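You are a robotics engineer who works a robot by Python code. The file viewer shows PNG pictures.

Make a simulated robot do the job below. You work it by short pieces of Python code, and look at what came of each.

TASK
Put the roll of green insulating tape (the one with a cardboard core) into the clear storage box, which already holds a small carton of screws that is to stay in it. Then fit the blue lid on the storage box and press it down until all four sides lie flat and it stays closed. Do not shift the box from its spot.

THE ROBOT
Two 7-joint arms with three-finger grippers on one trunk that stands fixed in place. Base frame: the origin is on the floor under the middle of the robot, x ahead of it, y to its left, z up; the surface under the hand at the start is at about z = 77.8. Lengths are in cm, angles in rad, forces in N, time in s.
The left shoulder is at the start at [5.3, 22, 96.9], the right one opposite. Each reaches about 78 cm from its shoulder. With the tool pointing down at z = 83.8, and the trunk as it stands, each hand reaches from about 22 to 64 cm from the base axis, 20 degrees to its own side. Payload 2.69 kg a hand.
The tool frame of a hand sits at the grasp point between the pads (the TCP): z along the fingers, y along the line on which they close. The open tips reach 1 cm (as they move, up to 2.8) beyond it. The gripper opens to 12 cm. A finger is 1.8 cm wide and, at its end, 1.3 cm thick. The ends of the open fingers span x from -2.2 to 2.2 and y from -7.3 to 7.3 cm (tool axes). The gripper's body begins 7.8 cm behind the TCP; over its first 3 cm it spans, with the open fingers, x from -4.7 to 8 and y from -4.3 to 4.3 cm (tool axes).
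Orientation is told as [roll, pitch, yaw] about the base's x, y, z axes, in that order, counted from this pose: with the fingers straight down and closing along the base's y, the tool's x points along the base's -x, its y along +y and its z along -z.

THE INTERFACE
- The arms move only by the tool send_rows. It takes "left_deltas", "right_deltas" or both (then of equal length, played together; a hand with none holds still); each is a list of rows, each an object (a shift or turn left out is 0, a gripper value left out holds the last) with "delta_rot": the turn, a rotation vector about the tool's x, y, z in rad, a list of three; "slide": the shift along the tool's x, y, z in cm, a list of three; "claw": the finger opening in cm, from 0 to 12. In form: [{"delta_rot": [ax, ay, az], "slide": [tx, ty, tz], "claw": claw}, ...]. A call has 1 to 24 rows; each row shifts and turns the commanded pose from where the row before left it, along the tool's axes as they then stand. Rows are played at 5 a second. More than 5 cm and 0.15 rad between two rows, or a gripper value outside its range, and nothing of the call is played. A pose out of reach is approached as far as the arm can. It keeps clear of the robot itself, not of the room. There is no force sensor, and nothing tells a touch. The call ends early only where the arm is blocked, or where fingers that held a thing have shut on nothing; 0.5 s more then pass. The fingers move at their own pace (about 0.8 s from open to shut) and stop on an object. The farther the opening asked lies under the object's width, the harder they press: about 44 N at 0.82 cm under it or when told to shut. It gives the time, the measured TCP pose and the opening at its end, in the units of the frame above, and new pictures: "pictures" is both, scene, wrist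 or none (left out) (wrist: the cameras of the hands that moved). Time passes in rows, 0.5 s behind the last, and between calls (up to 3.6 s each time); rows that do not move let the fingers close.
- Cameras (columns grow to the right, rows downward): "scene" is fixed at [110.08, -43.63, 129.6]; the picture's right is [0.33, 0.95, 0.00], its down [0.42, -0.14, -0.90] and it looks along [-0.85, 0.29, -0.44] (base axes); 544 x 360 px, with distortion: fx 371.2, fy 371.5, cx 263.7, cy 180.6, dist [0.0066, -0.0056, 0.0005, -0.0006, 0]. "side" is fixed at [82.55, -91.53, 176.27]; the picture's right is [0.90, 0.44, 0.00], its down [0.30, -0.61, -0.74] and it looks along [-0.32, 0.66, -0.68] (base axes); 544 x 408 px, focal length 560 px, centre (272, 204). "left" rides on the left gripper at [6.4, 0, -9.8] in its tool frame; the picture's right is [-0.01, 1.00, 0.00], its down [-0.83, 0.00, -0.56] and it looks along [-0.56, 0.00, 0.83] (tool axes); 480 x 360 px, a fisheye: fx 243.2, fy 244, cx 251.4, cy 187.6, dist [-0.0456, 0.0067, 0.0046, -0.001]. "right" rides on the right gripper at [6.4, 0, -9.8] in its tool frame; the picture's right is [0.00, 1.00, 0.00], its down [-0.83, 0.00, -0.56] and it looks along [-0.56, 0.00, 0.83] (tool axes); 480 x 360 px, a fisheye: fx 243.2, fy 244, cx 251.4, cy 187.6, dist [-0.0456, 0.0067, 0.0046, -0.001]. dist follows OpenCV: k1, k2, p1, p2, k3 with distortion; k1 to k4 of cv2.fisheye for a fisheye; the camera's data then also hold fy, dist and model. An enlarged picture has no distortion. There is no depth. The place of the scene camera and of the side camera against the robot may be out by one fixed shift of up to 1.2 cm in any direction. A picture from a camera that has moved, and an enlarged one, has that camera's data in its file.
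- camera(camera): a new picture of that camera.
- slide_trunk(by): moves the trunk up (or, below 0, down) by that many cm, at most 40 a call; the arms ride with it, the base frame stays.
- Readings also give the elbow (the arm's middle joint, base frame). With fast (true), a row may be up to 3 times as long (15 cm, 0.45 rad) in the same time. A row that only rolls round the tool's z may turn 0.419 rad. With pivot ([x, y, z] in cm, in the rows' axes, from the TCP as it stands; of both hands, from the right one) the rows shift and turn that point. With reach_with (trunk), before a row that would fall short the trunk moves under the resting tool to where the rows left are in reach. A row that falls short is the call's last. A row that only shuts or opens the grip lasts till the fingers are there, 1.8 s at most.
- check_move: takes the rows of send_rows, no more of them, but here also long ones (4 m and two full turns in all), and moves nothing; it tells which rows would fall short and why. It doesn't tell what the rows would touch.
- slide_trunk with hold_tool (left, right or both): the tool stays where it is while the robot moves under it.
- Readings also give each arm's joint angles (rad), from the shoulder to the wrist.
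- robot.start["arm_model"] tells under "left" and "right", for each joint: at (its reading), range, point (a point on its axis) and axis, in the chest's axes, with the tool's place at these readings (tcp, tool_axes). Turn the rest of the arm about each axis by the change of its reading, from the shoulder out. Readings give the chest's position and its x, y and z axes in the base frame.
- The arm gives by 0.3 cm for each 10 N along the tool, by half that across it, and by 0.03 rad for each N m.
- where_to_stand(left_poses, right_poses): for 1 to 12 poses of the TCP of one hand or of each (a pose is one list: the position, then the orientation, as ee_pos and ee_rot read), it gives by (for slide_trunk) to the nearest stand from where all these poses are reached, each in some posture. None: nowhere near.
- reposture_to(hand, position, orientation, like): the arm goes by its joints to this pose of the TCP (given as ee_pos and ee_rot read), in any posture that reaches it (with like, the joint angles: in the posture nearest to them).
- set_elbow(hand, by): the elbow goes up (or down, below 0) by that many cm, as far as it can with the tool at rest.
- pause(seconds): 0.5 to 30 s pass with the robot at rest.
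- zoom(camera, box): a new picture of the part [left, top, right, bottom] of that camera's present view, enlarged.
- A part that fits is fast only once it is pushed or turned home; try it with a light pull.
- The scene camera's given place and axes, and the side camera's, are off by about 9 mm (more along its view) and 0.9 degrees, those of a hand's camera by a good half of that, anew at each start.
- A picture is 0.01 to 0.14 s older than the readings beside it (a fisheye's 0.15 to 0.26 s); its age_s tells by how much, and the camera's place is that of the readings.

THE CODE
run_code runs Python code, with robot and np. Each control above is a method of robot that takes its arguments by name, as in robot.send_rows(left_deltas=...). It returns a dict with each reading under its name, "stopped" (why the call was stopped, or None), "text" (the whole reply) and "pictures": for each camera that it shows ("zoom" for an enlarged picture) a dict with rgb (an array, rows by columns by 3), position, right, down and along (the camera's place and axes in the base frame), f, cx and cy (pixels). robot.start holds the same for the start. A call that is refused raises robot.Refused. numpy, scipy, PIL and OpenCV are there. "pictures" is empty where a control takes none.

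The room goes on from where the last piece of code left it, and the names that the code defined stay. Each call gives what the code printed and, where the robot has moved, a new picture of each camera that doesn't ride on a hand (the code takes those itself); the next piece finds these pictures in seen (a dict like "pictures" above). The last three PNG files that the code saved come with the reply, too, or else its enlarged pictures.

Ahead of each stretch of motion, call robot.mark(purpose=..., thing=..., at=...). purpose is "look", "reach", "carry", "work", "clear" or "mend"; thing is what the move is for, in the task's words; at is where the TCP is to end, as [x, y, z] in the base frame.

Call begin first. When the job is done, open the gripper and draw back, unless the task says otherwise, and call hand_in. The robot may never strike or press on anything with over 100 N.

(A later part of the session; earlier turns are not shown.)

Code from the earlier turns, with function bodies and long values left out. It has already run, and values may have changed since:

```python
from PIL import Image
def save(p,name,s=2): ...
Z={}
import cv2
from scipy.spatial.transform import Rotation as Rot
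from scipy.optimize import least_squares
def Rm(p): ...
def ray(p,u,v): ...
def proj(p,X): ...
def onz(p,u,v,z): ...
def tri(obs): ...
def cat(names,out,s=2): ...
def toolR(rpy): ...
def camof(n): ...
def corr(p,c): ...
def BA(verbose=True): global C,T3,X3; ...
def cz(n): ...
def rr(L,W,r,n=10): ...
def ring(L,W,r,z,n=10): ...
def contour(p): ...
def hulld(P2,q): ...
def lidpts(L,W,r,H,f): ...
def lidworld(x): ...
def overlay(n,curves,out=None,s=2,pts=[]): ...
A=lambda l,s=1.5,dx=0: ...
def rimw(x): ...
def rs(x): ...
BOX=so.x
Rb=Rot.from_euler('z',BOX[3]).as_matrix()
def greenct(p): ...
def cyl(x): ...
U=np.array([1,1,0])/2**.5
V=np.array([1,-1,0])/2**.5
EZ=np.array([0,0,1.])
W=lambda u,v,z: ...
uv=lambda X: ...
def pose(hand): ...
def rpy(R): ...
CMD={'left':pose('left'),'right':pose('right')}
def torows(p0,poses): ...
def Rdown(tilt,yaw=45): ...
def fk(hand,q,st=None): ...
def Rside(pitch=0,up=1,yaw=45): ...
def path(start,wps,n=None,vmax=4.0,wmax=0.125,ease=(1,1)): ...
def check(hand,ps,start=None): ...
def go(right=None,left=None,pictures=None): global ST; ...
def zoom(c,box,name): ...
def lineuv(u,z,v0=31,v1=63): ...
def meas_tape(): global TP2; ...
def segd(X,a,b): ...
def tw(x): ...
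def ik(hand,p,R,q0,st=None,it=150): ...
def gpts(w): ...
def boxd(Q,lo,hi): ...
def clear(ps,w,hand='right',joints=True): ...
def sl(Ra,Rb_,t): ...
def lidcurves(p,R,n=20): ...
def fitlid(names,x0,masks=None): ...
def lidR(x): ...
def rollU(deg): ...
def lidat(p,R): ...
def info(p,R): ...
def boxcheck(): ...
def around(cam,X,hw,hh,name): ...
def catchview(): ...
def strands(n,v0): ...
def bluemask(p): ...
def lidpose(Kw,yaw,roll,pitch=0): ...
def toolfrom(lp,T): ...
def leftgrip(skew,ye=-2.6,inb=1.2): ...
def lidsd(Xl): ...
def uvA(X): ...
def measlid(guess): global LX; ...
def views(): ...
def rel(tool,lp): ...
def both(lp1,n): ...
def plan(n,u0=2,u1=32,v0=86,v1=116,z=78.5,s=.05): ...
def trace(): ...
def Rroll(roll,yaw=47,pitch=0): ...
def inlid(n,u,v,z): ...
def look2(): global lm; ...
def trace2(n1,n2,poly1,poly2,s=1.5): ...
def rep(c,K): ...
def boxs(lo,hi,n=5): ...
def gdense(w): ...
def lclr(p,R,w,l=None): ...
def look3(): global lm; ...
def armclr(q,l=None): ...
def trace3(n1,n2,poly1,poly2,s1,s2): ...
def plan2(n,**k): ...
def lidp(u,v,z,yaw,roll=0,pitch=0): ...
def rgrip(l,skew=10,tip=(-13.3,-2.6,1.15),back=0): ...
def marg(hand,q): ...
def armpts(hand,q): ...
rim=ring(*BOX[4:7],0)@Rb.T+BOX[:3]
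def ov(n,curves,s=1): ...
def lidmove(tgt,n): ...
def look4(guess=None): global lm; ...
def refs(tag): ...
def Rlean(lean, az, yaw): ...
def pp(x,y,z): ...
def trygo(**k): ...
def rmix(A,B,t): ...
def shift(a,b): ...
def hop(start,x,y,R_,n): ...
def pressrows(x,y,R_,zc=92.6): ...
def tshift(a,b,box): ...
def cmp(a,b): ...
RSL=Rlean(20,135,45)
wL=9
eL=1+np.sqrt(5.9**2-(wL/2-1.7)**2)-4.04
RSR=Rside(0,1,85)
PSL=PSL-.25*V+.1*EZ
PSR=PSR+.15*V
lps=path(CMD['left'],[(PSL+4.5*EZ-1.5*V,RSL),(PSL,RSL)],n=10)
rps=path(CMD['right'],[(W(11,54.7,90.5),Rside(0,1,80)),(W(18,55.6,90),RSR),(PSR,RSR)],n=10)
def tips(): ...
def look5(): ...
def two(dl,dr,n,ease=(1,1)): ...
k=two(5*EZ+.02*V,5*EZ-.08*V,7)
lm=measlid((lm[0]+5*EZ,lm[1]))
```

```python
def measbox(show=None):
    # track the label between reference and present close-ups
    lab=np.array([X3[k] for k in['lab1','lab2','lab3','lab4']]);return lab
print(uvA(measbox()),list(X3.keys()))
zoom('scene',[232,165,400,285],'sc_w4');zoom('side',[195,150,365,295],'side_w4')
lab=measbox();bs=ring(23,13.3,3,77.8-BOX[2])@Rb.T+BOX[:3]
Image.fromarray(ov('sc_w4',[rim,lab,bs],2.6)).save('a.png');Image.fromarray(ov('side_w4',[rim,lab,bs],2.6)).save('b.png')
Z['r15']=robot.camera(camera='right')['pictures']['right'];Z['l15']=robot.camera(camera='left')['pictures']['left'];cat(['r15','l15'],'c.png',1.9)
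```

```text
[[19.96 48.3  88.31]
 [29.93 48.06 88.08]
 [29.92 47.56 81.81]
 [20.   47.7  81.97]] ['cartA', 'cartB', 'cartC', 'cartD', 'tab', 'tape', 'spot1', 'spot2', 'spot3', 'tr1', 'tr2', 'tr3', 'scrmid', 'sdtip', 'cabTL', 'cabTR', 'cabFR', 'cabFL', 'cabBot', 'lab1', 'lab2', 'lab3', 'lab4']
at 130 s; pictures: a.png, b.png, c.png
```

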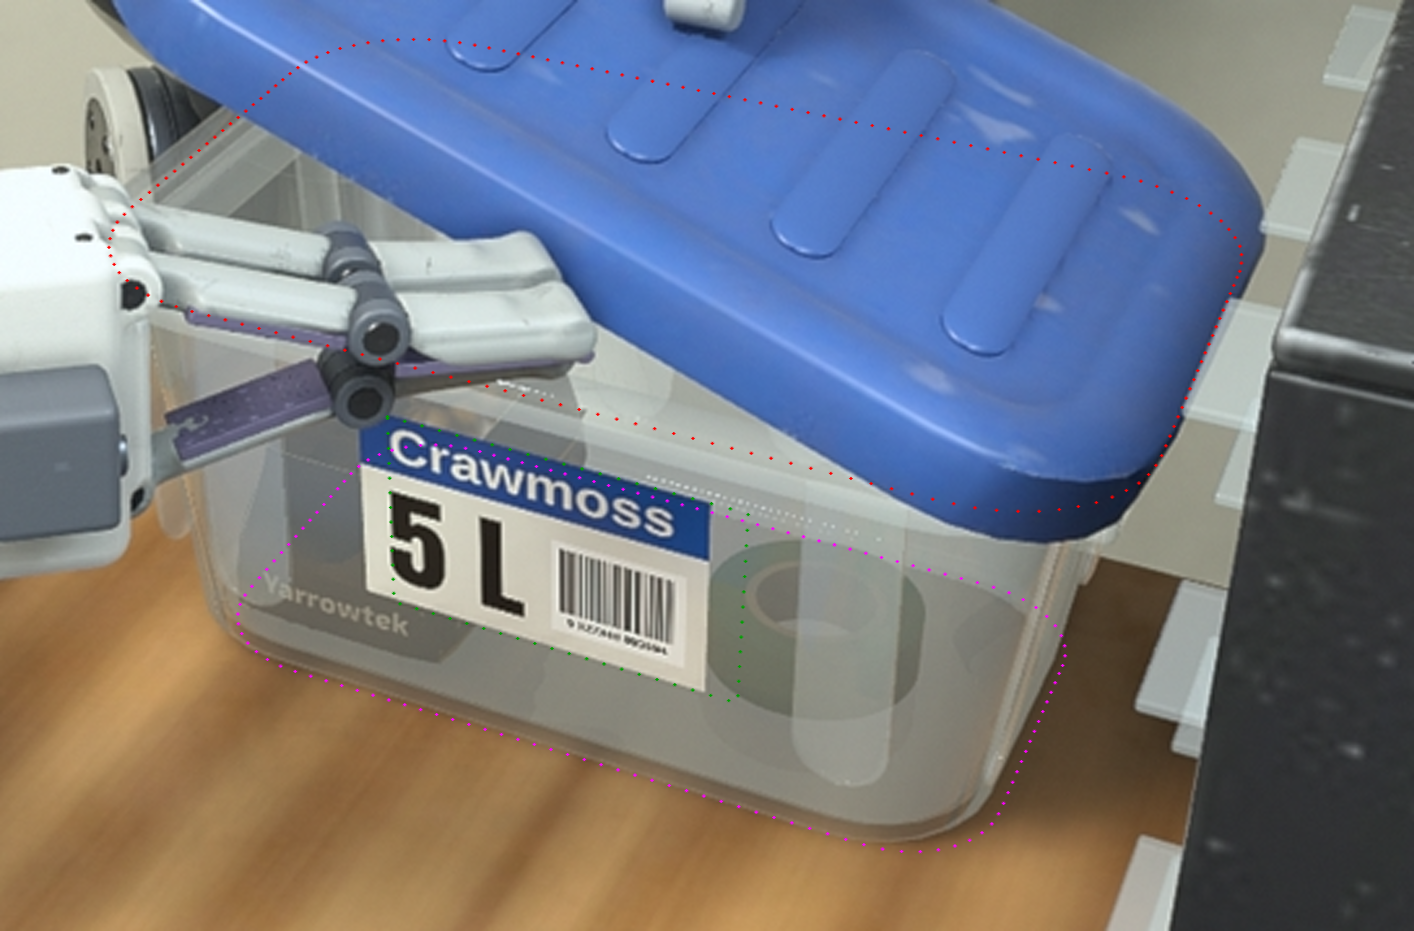

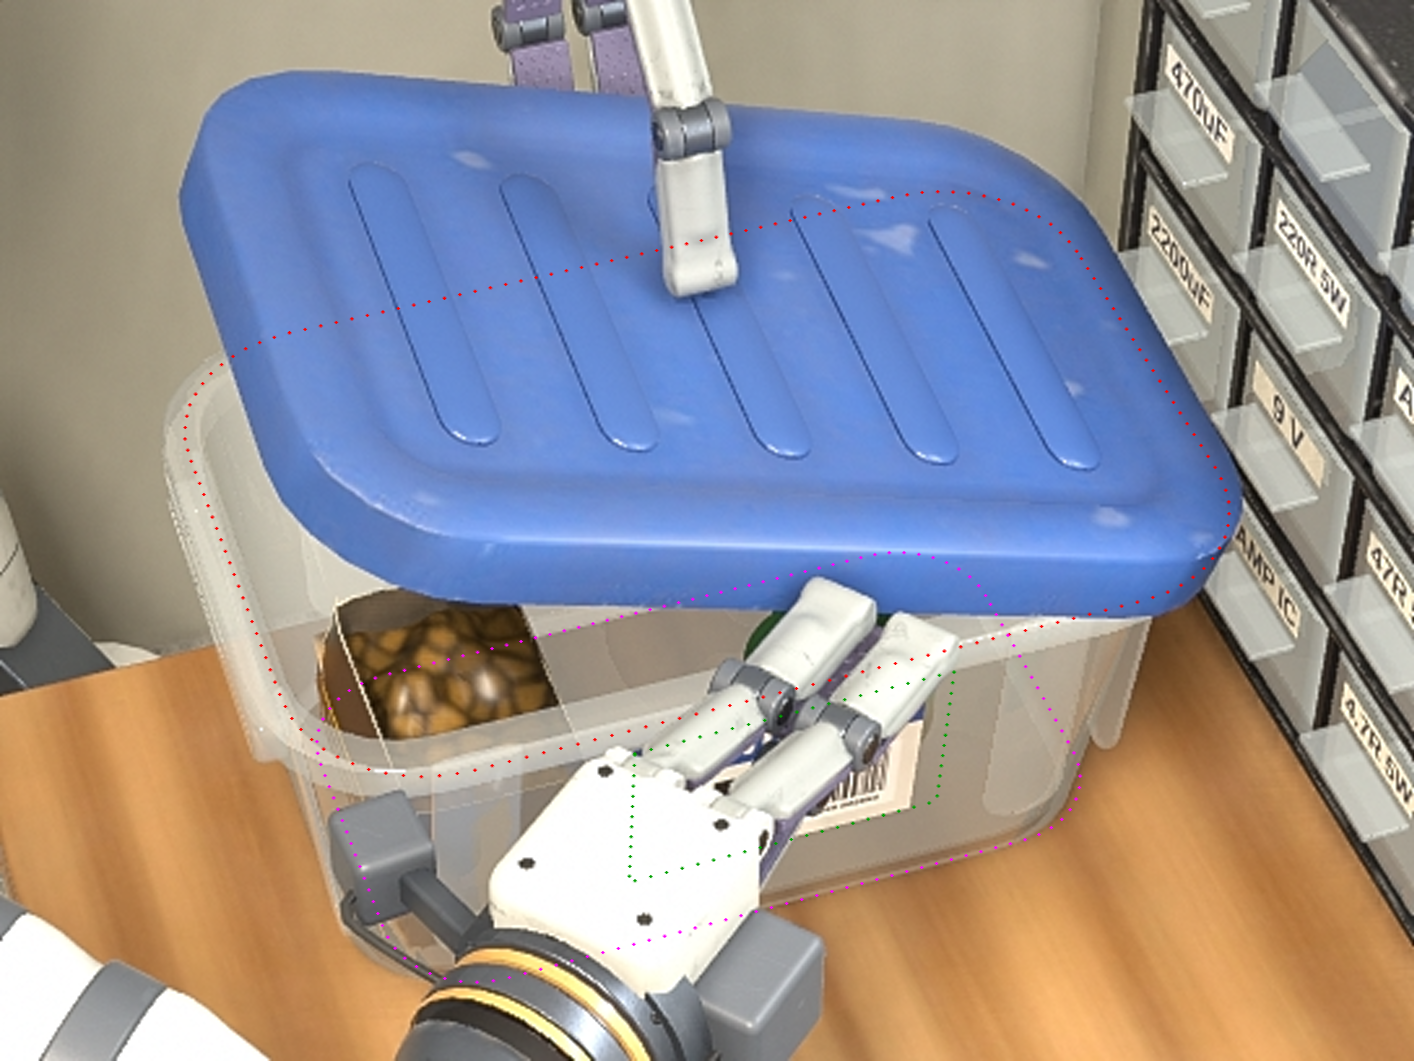

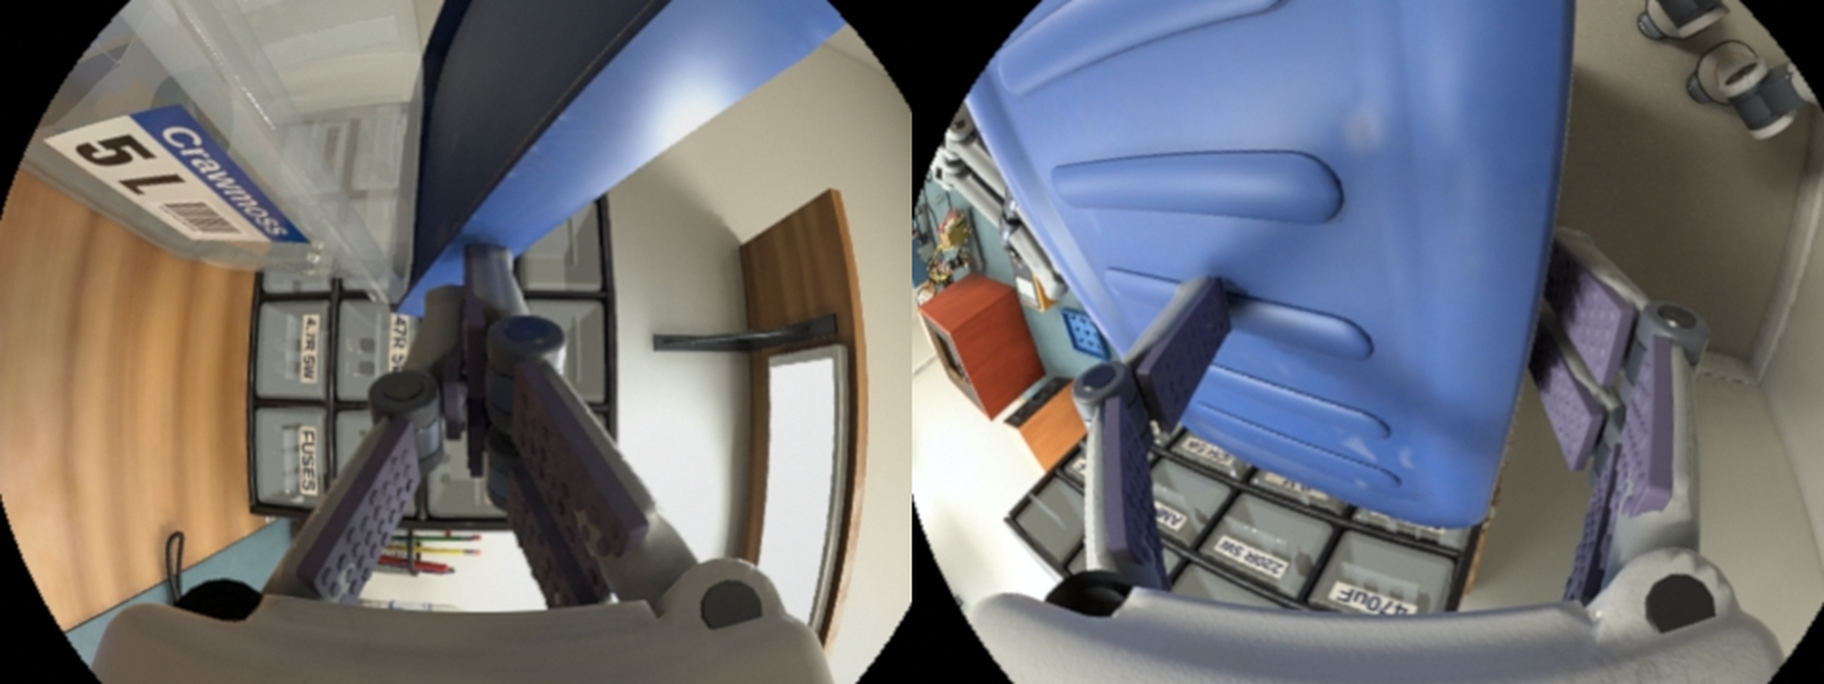

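```python
zoom('right',[190,0,310,120],'r_u1');zoom('right',[180,110,250,180],'r_u2')
def gam(n,g=.5,s=1.8):
    im=np.asarray(Z[n]['rgb']).astype(float)/255;return cv2.resize((im**g*255).astype(np.uint8),None,fx=s,fy=s,interpolation=cv2.INTER_CUBIC)
Image.fromarray(np.hstack([gam('r_u1'),gam('r_u2',.7)])).save('a.png')
# box pose from the label texture
def boxT(d):
    Rz=Rot.from_euler('z',d[2],degrees=True).as_matrix();return lambda X:(X-BOX[:3])@Rz.T+BOX[:3]+d[0]*U+d[1]*V
s_,t_=np.meshgrid(np.linspace(-.03,1.03,110),np.linspace(.1,1.04,65));s_=s_.reshape(-1,1);t_=t_.reshape(-1,1)
LG=(lab[0]*(1-s_)+lab[1]*s_)*(1-t_)+(lab[3]*(1-s_)+lab[2]*s_)*t_
from scipy.ndimage import map_coordinates
def gray(n,sig):
    q=proj(cz(n),lab[:2]);k=np.linalg.norm(q[0]-q[1])/10
    g=cv2.cvtColor(np.asarray(Z[n]['rgb']).astype(np.uint8),cv2.COLOR_RGB2GRAY).astype(np.float32);return cv2.GaussianBlur(g,(0,0),sig*k)/cv2.GaussianBlur(g,(0,0),1.2*k)
def samp(n,g,X):
    q=proj(cz(n),X)-.5;return map_coordinates(g,[q[:,1],q[:,0]],order=1,mode='nearest')
def fitbox(pairs,d0):
    for sig in(.3,.1):
        G=[(samp(a,gray(a,sig),LG),b,gray(b,sig)) for a,b in pairs]
        so=least_squares(lambda d:np.concatenate([samp(b,g,boxT(d)(LG))-r for r,b,g in G]),d0,loss='cauchy',f_scale=.05,diff_step=None,x_scale=[1,1,5],jac='3-point');d0=so.x
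    print('box du,dv,dyaw',d0,'res',np.median(np.abs(so.fun)).round(3));return d0
obs=[('sc_w4',(711/2.6,502/2.6),1),('sc_w4',(705/2.6,691/2.6),2),('sc_w4',(366/2.6,589/2.6),3),('side_w4',(912/2.6,808/2.6),2)]
so=least_squares(lambda d:np.concatenate([proj(cz(n),boxT(d)(lab[[i]]))[0]-q for n,q,i in obs]),[0,0,0]);BD=so.x;print(BD,so.fun)
T_=boxT(BD);Image.fromarray(ov('side_w4',[T_(rim),T_(lab),T_(bs)],2.6)).save('b.png')
```

```text
[-0.79 -0.12 -1.04] [ 0.86  0.74 -0.27  0.74  0.33  0.16 -1.63 -0.01]
at 130 s; pictures: a.png, b.png
```

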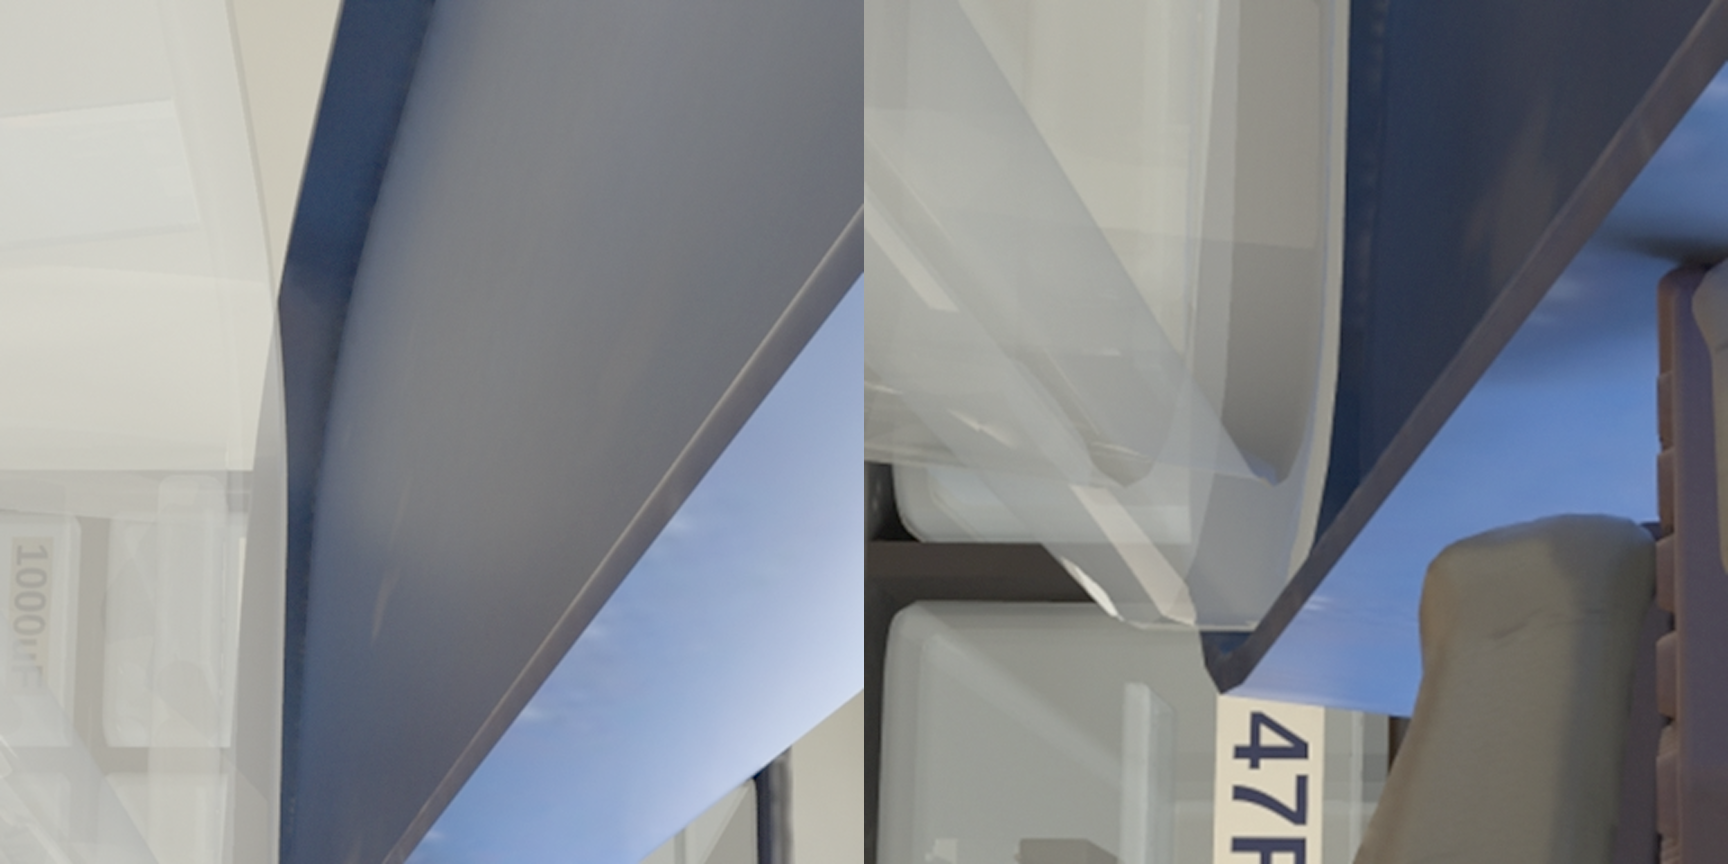

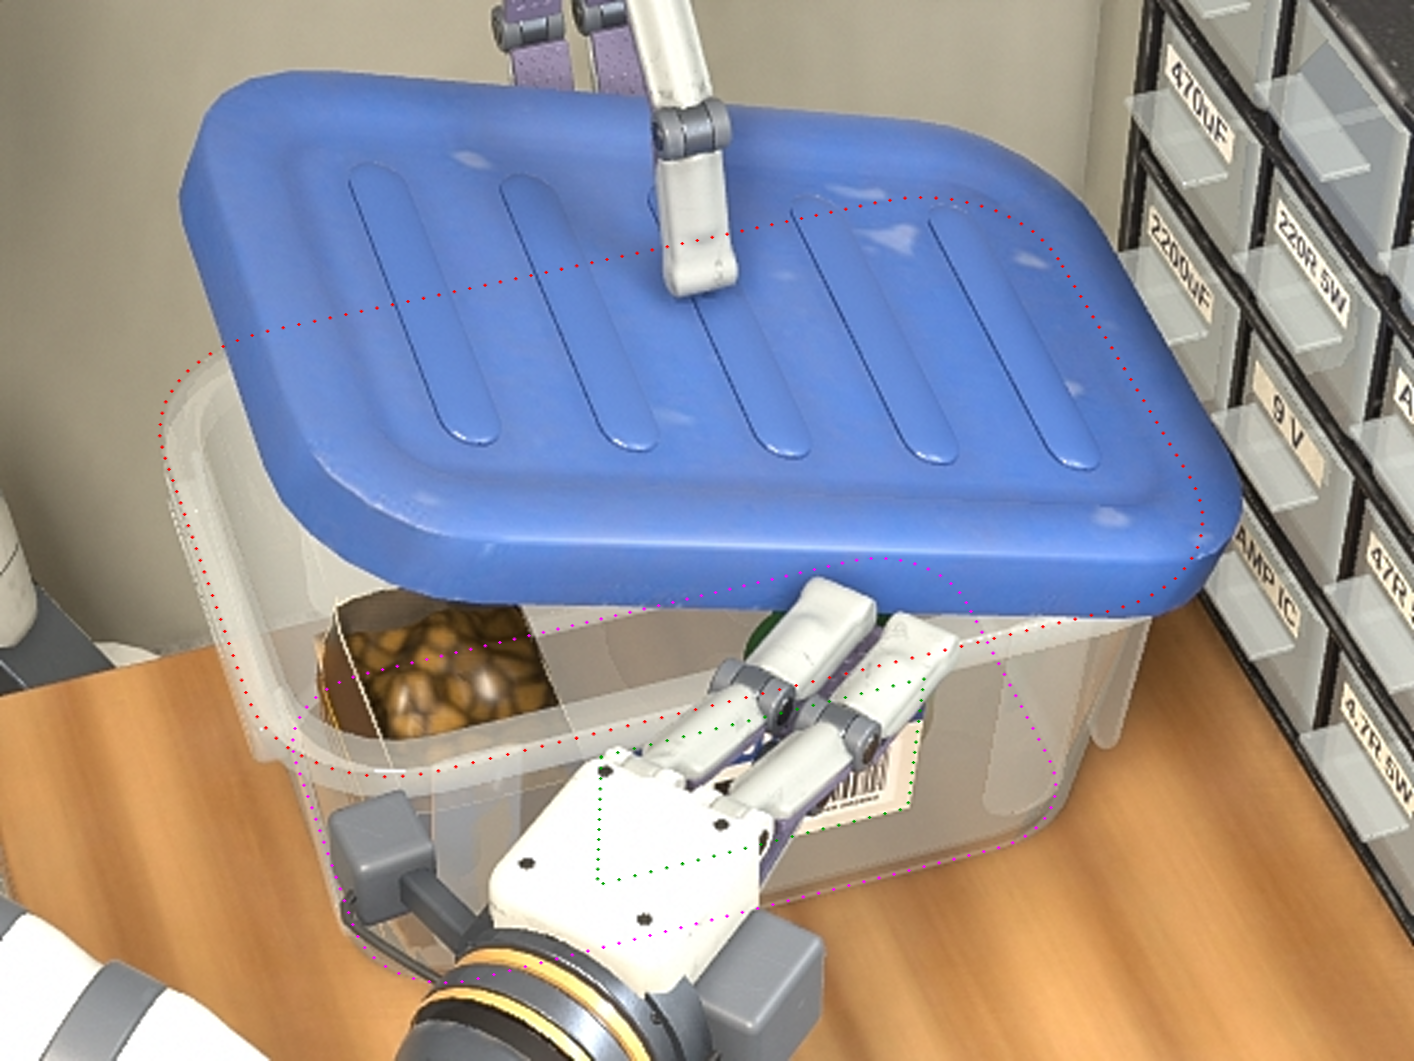

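```python
def rigid(c,rv,d,n,extra=(0,0)):
    out={}
    for h,e in zip(('left','right'),extra):
        p,R=CMD[h];wps=[]
        for t in(.33,.66,1):
            Q=Rot.from_rotvec(t*rv).as_matrix();wps.append((c+Q@(p-c)+t*(d+e),Q@R))
        w=np.minimum(1,np.minimum((np.arange(n)+.5)/2.2,(np.arange(n)+.5)[::-1]/2.6));ts=np.cumsum(w)/w.sum()
        out[h]=[[c+Rot.from_rotvec(t*rv).as_matrix()@(p-c)+t*(d+e),Rot.from_rotvec(t*rv).as_matrix()@R,None] for t in ts]
    return out
k=rigid(lm[0],np.radians(7)*V,.35*U,4);check('left',k['left']);check('right',k['right'])
go(**k);look5();lm=measlid(lidp(25.2,40.1,94.7,44.2,2,12))
```

```text
4 rows; max step 0.01 0.05
every row is in reach
4 rows; max step 0.14 0.05
every row is in reach
right t 130.9 uvz [24.53 53.38 94.73] err [-0.04  0.4   0.06] [-0.12 -0.31 -0.7 ] grip 0.0 q [2.238, 0.808, 0.946, 0.988, 0.532, -1.438, -0.408] elbow [26.65, -41.69, 99.83]
left t 130.9 uvz [24.9  33.79 97.37] err [-0.02 -0.19 -0.22] [0.32 0.09 0.13] grip 9.02 q [2.646, 0.141, 1.583, 1.564, -1.272, -1.471, 2.222] elbow [29.05, 23.28, 113.83]
tips [25.33 30.28 93.85] [25.07 50.03 95.38]
label [-18.91  -5.97   0.93]
lid uvz [25.22 40.12 94.7 ] yaw,roll,pitch [44.24  1.87 10.8 ] res 0.46
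at 131 s; pictures: scene, side, c.png
```

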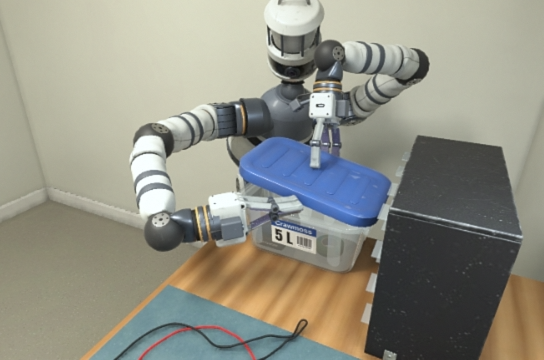

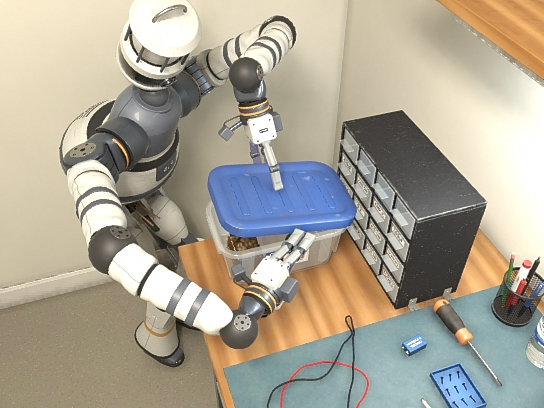

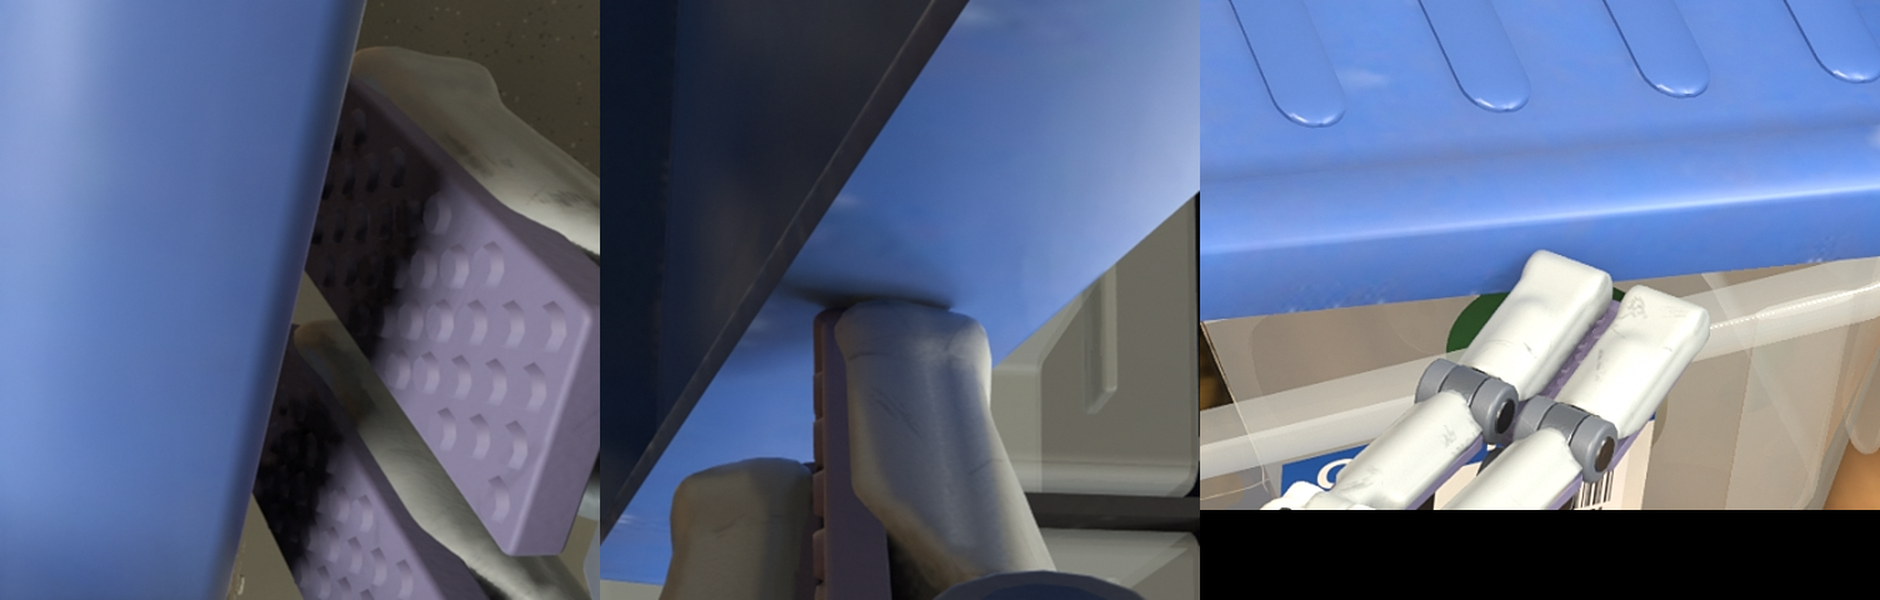

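```python
def lidto(tgt,n):
    return rigid(lm[0],Rot.from_matrix(tgt[1]@lm[1].T).as_rotvec(),tgt[0]-lm[0],n)
LC=lidp(24.19,40.03,95.2,44.13,-.3,.8)
k=lidto(LC,5);check('left',k['left']);check('right',k['right'])
go(**k);look5();lm=measlid(LC)
zoom('side',[195,150,365,295],'side_w4');zoom('scene',[232,165,400,285],'sc_w4');Z['r15']=robot.camera(camera='right')['pictures']['right']
around('right',lab.mean(0),70,70,'r_lab')
BD=fitbox([('sc_w0','sc_w3')],BD);T_=boxT(BD)
Image.fromarray(ov('sc_w4',[T_(rim),T_(lab)],2.6)).save('a.png');Image.fromarray(ov('side_w4',[T_(rim),T_(lab)],2.6)).save('b.png')
```

```text
5 rows; max step 0.56 0.065
every row is in reach
5 rows; max step 0.5 0.065
every row is in reach
right t 132.5 uvz [23.57 53.2  95.53] err [ 0.03  0.32 -0.05] [-0.5  -0.06 -0.66] grip 0.0 q [2.185, 0.829, 1.009, 0.988, 0.572, -1.492, -0.562] elbow [26.88, -42.19, 98.89]
left t 132.5 uvz [23.5  33.53 97.6 ] err [ 0.11 -0.25 -0.15] [0.26 0.44 0.21] grip 9.02 q [2.728, 0.068, 1.555, 1.635, -1.353, -1.489, 2.32] elbow [27.76, 21.15, 115.88]
tips [24.53 30.15 94.08] [23.99 49.81 96.11]
label [-18.92  -5.97   0.93]
lid uvz [24.27 40.01 95.24] yaw,roll,pitch [44.06 -0.12 -0.47] res 0.44
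box du,dv,dyaw [-0.78 -0.09 -1.11] res 0.038
at 133 s; pictures: scene, side, c.png, a.png, b.png
```

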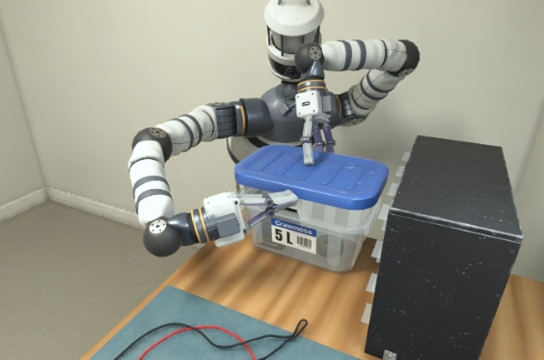

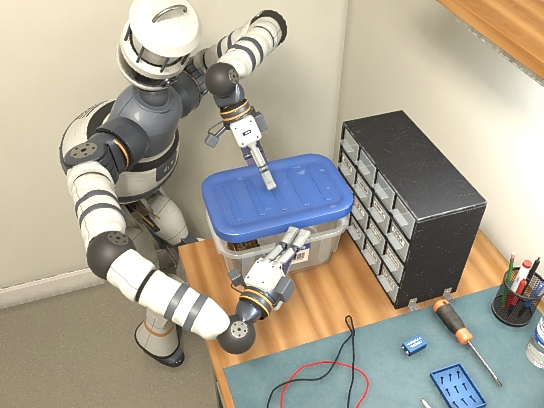

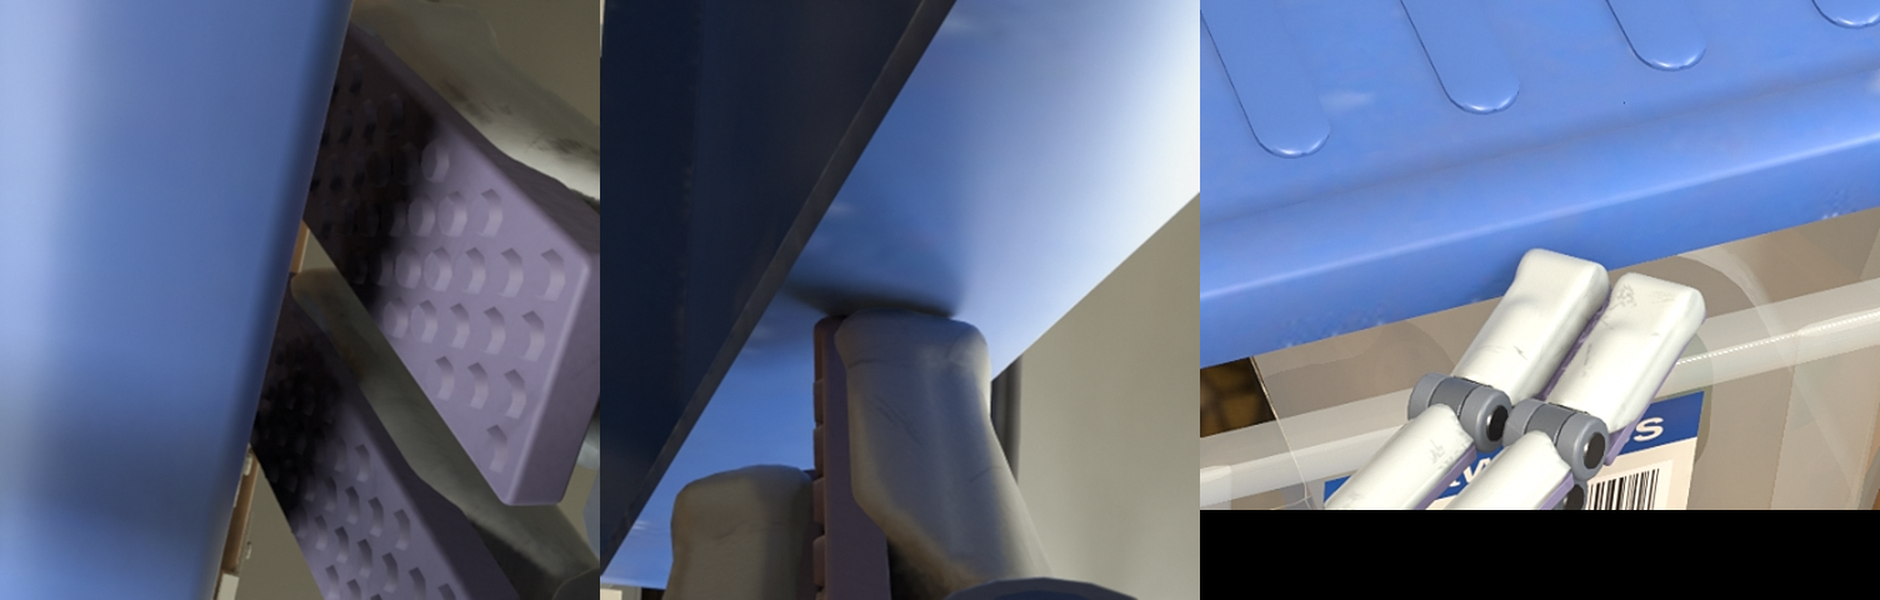

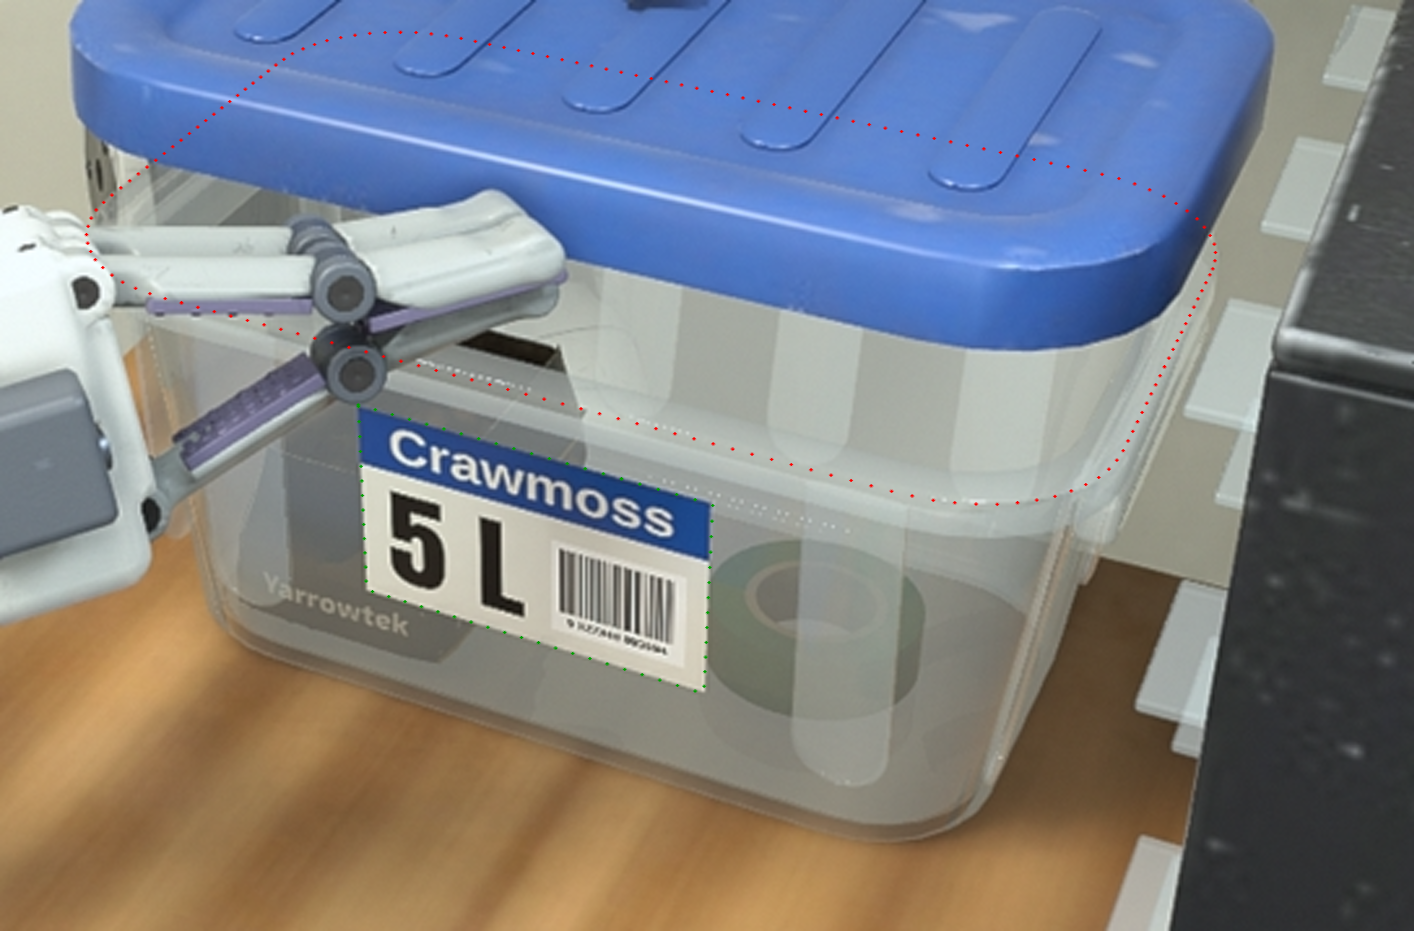

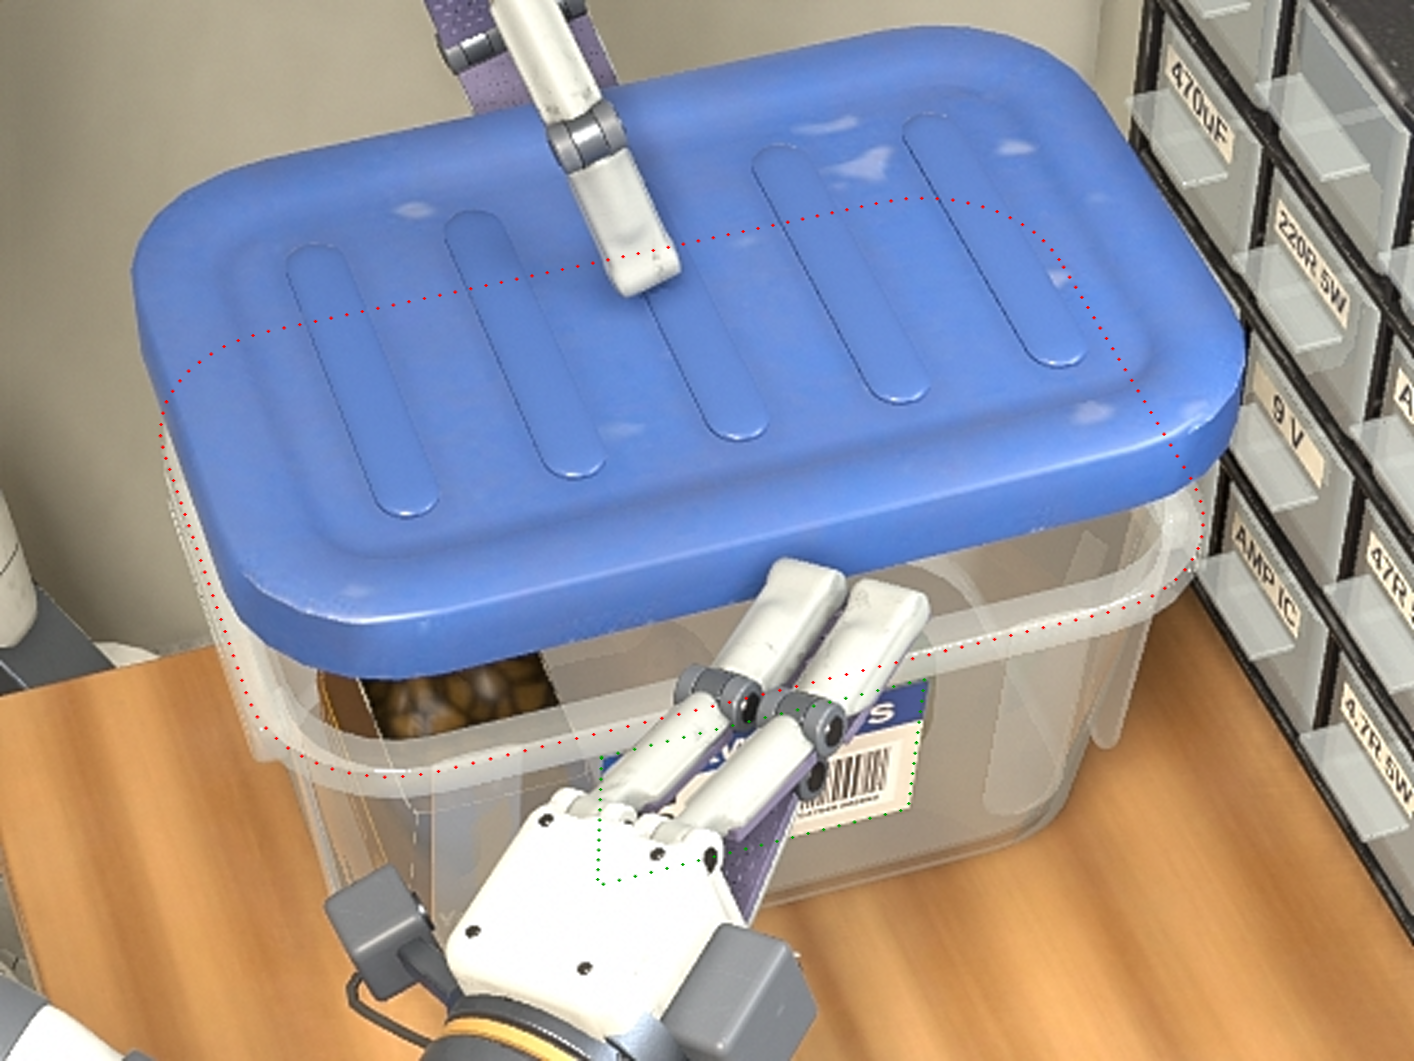

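```python
def seat(z,pitch=.25):return lidp(24.98+BD[0],40.15+BD[1],z,45.17+BD[2],-.3,pitch)
robot.mark(purpose='mend',thing='blue lid',at=[float(x) for x in CMD['right'][0]-5.8*EZ])
k=lidto(seat(91.45,.6),6);go(**k);look5();lm=measlid(seat(91.45));print('want',uv(seat(0)[0]),45.17+BD[2]);BD=fitbox([('sc_w0','sc_w3')],BD) if 0 else BD
```

```text
right t 134.1 uvz [23.5  53.25 92.08] err [0.04 0.32 0.24] [-0.35 -0.11 -0.65] grip 0.0 q [2.11, 0.808, 1.004, 0.946, 0.574, -1.518, -0.613] elbow [27.18, -41.36, 97.16]
left t 134.1 uvz [23.38 33.65 93.9 ] err [ 0.02 -0.17 -0.06] [0.29 0.32 0.54] grip 9.02 q [2.676, 0.079, 1.513, 1.721, -1.412, -1.422, 2.402] elbow [28.57, 21.55, 114.46]
tips [24.33 30.27 90.35] [23.94 49.86 92.65]
label [-18.91  -5.96   0.93]
lid uvz [24.16 40.05 91.51] yaw,roll,pitch [44.38 -0.51 -0.1 ] res 0.47
want [24.2  40.06  0.  ] 44.055736667148246
at 134 s; pictures: scene, side, c.png
```

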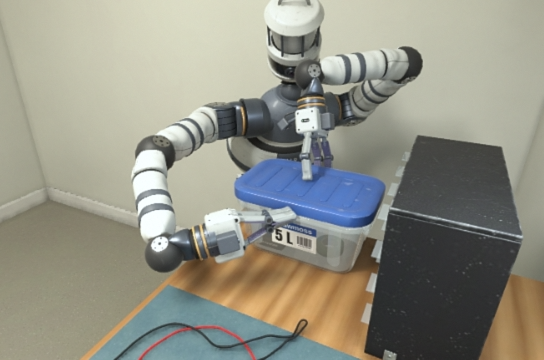

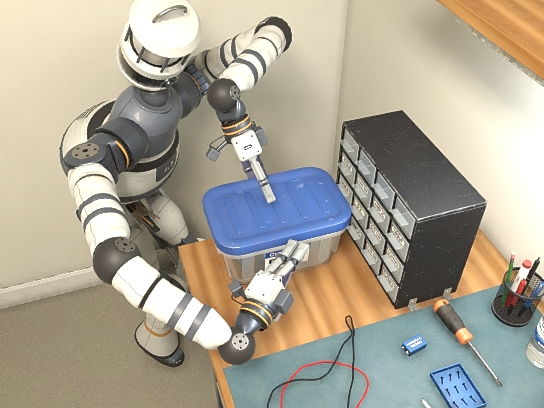

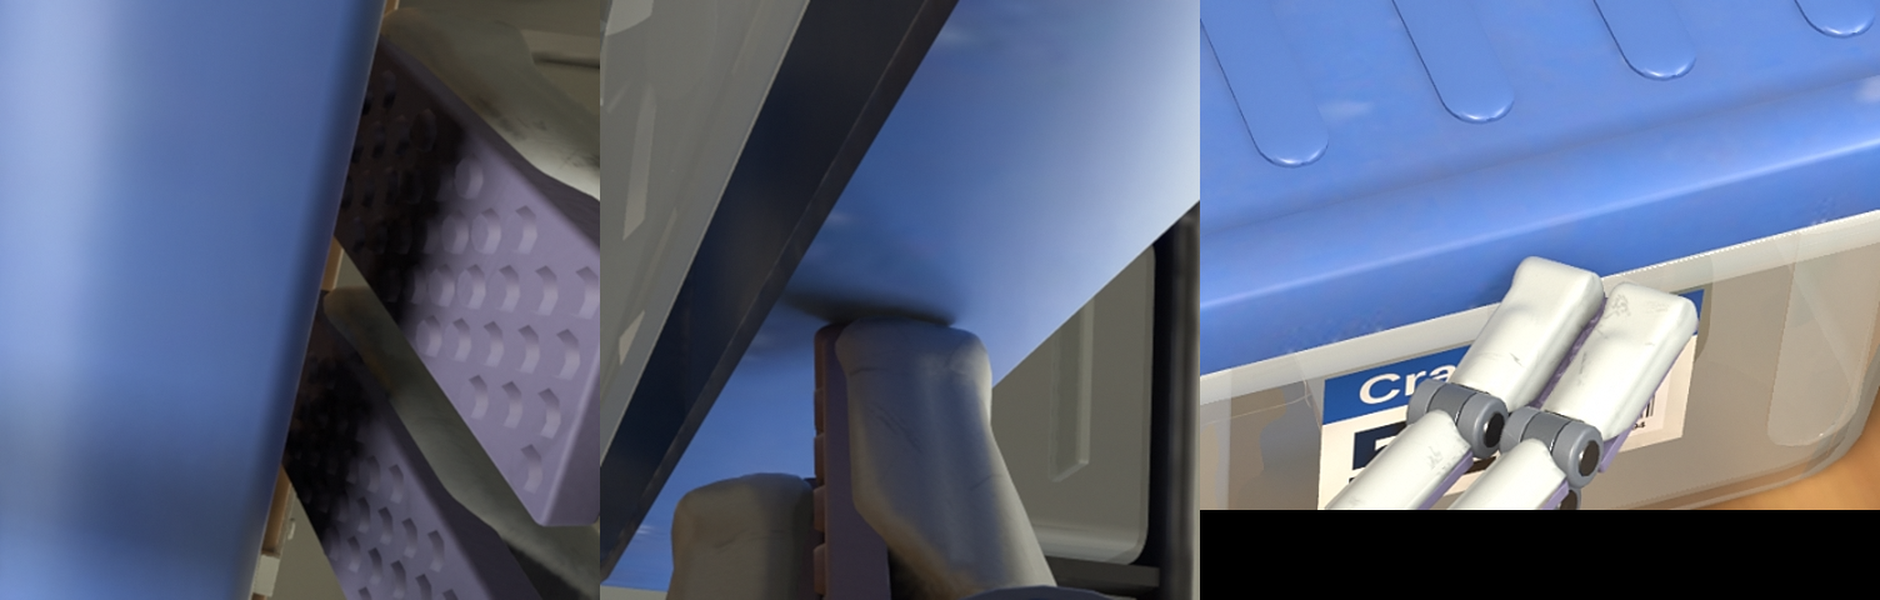

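```python
k=lidto(seat(90.3,.5),6);go(**k);look5();lm=measlid(seat(90.3))
```

```text
right t 135.6 uvz [23.45 53.26 90.64] err [0.01 0.33 0.06] [-0.21 -0.21 -0.53] grip 0.0 q [2.084, 0.803, 1.0, 0.937, 0.576, -1.522, -0.627] elbow [26.96, -41.65, 96.33]
left t 135.6 uvz [23.5  33.73 92.79] err [ 0.04 -0.11  0.01] [0.27 0.18 0.65] grip 9.02 q [2.658, 0.082, 1.492, 1.74, -1.426, -1.396, 2.414] elbow [29.13, 21.48, 113.62]
tips [24.43 30.35 89.24] [23.9  49.88 91.22]
label [-18.93  -5.95   0.93]
lid uvz [24.21 40.12 90.23] yaw,roll,pitch [44.23 -0.57 -1.53] res 0.54
at 136 s; pictures: scene, side, c.png
```

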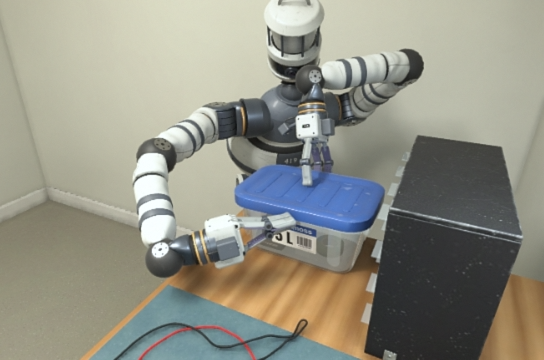

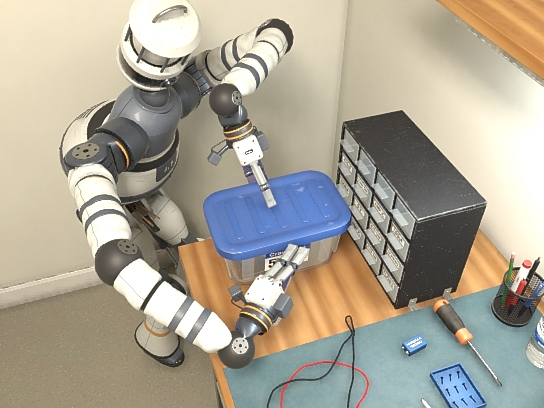

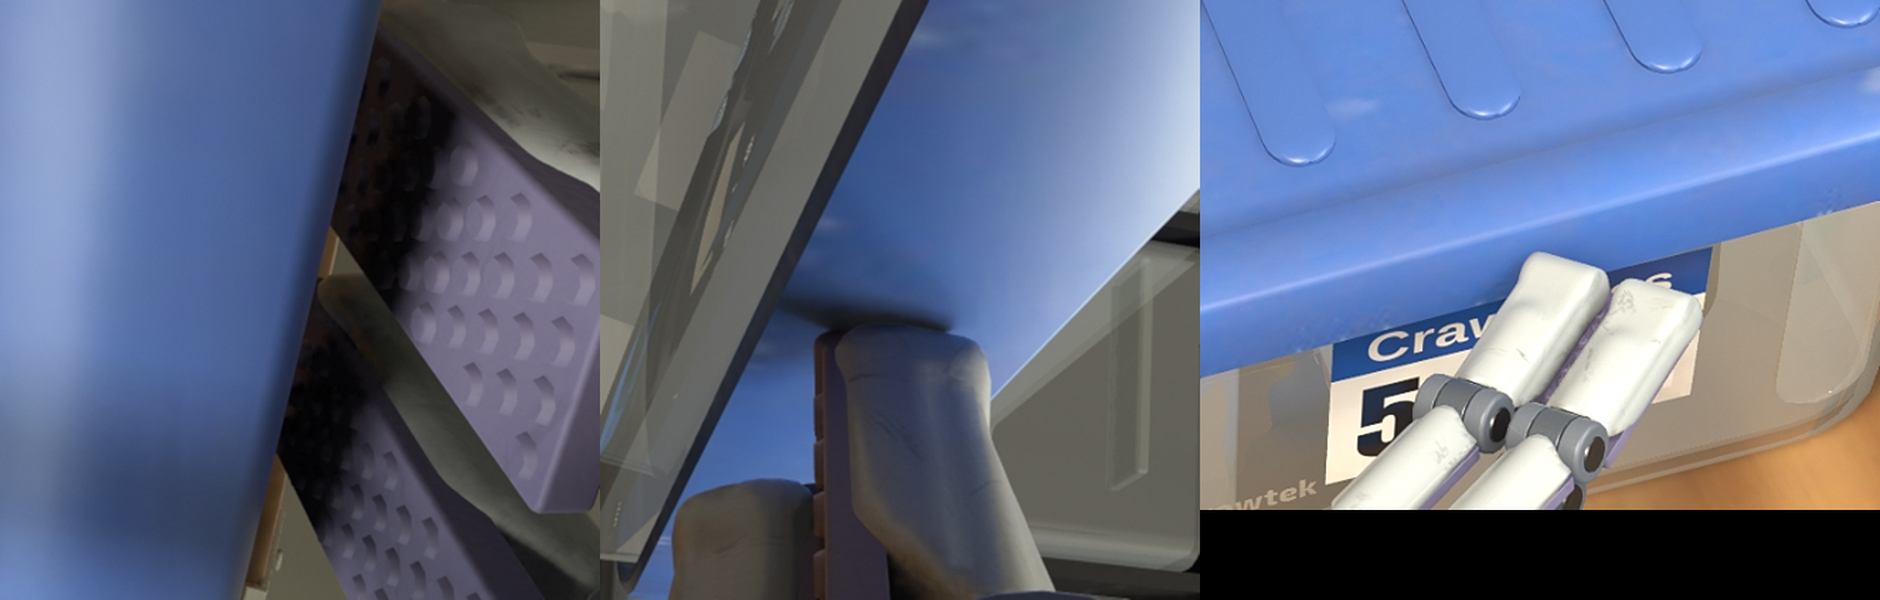

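```python
k=lidto(seat(89.75,-.3),4);go(**k);look5();lm=measlid(seat(89.8))
```

```text
right t 136.7 uvz [23.38 53.29 90.19] err [-0.01  0.42  0.13] [-0.12 -0.36 -0.78] grip 0.0 q [2.082, 0.806, 0.993, 0.946, 0.572, -1.511, -0.623] elbow [27.3, -41.22, 96.15]
left t 136.7 uvz [23.6  33.67 92.38] err [ 0.07 -0.12  0.03] [0.31 0.43 0.32] grip 9.01 q [2.642, 0.096, 1.492, 1.742, -1.419, -1.382, 2.398] elbow [29.48, 22.09, 113.55]
tips [24.47 30.26 88.84] [23.86 49.91 90.78]
label [-18.98  -5.86   0.92]
lid uvz [24.23 40.12 89.79] yaw,roll,pitch [43.84 -0.29 -1.24] res 0.62
at 137 s; pictures: scene, side, c.png
```

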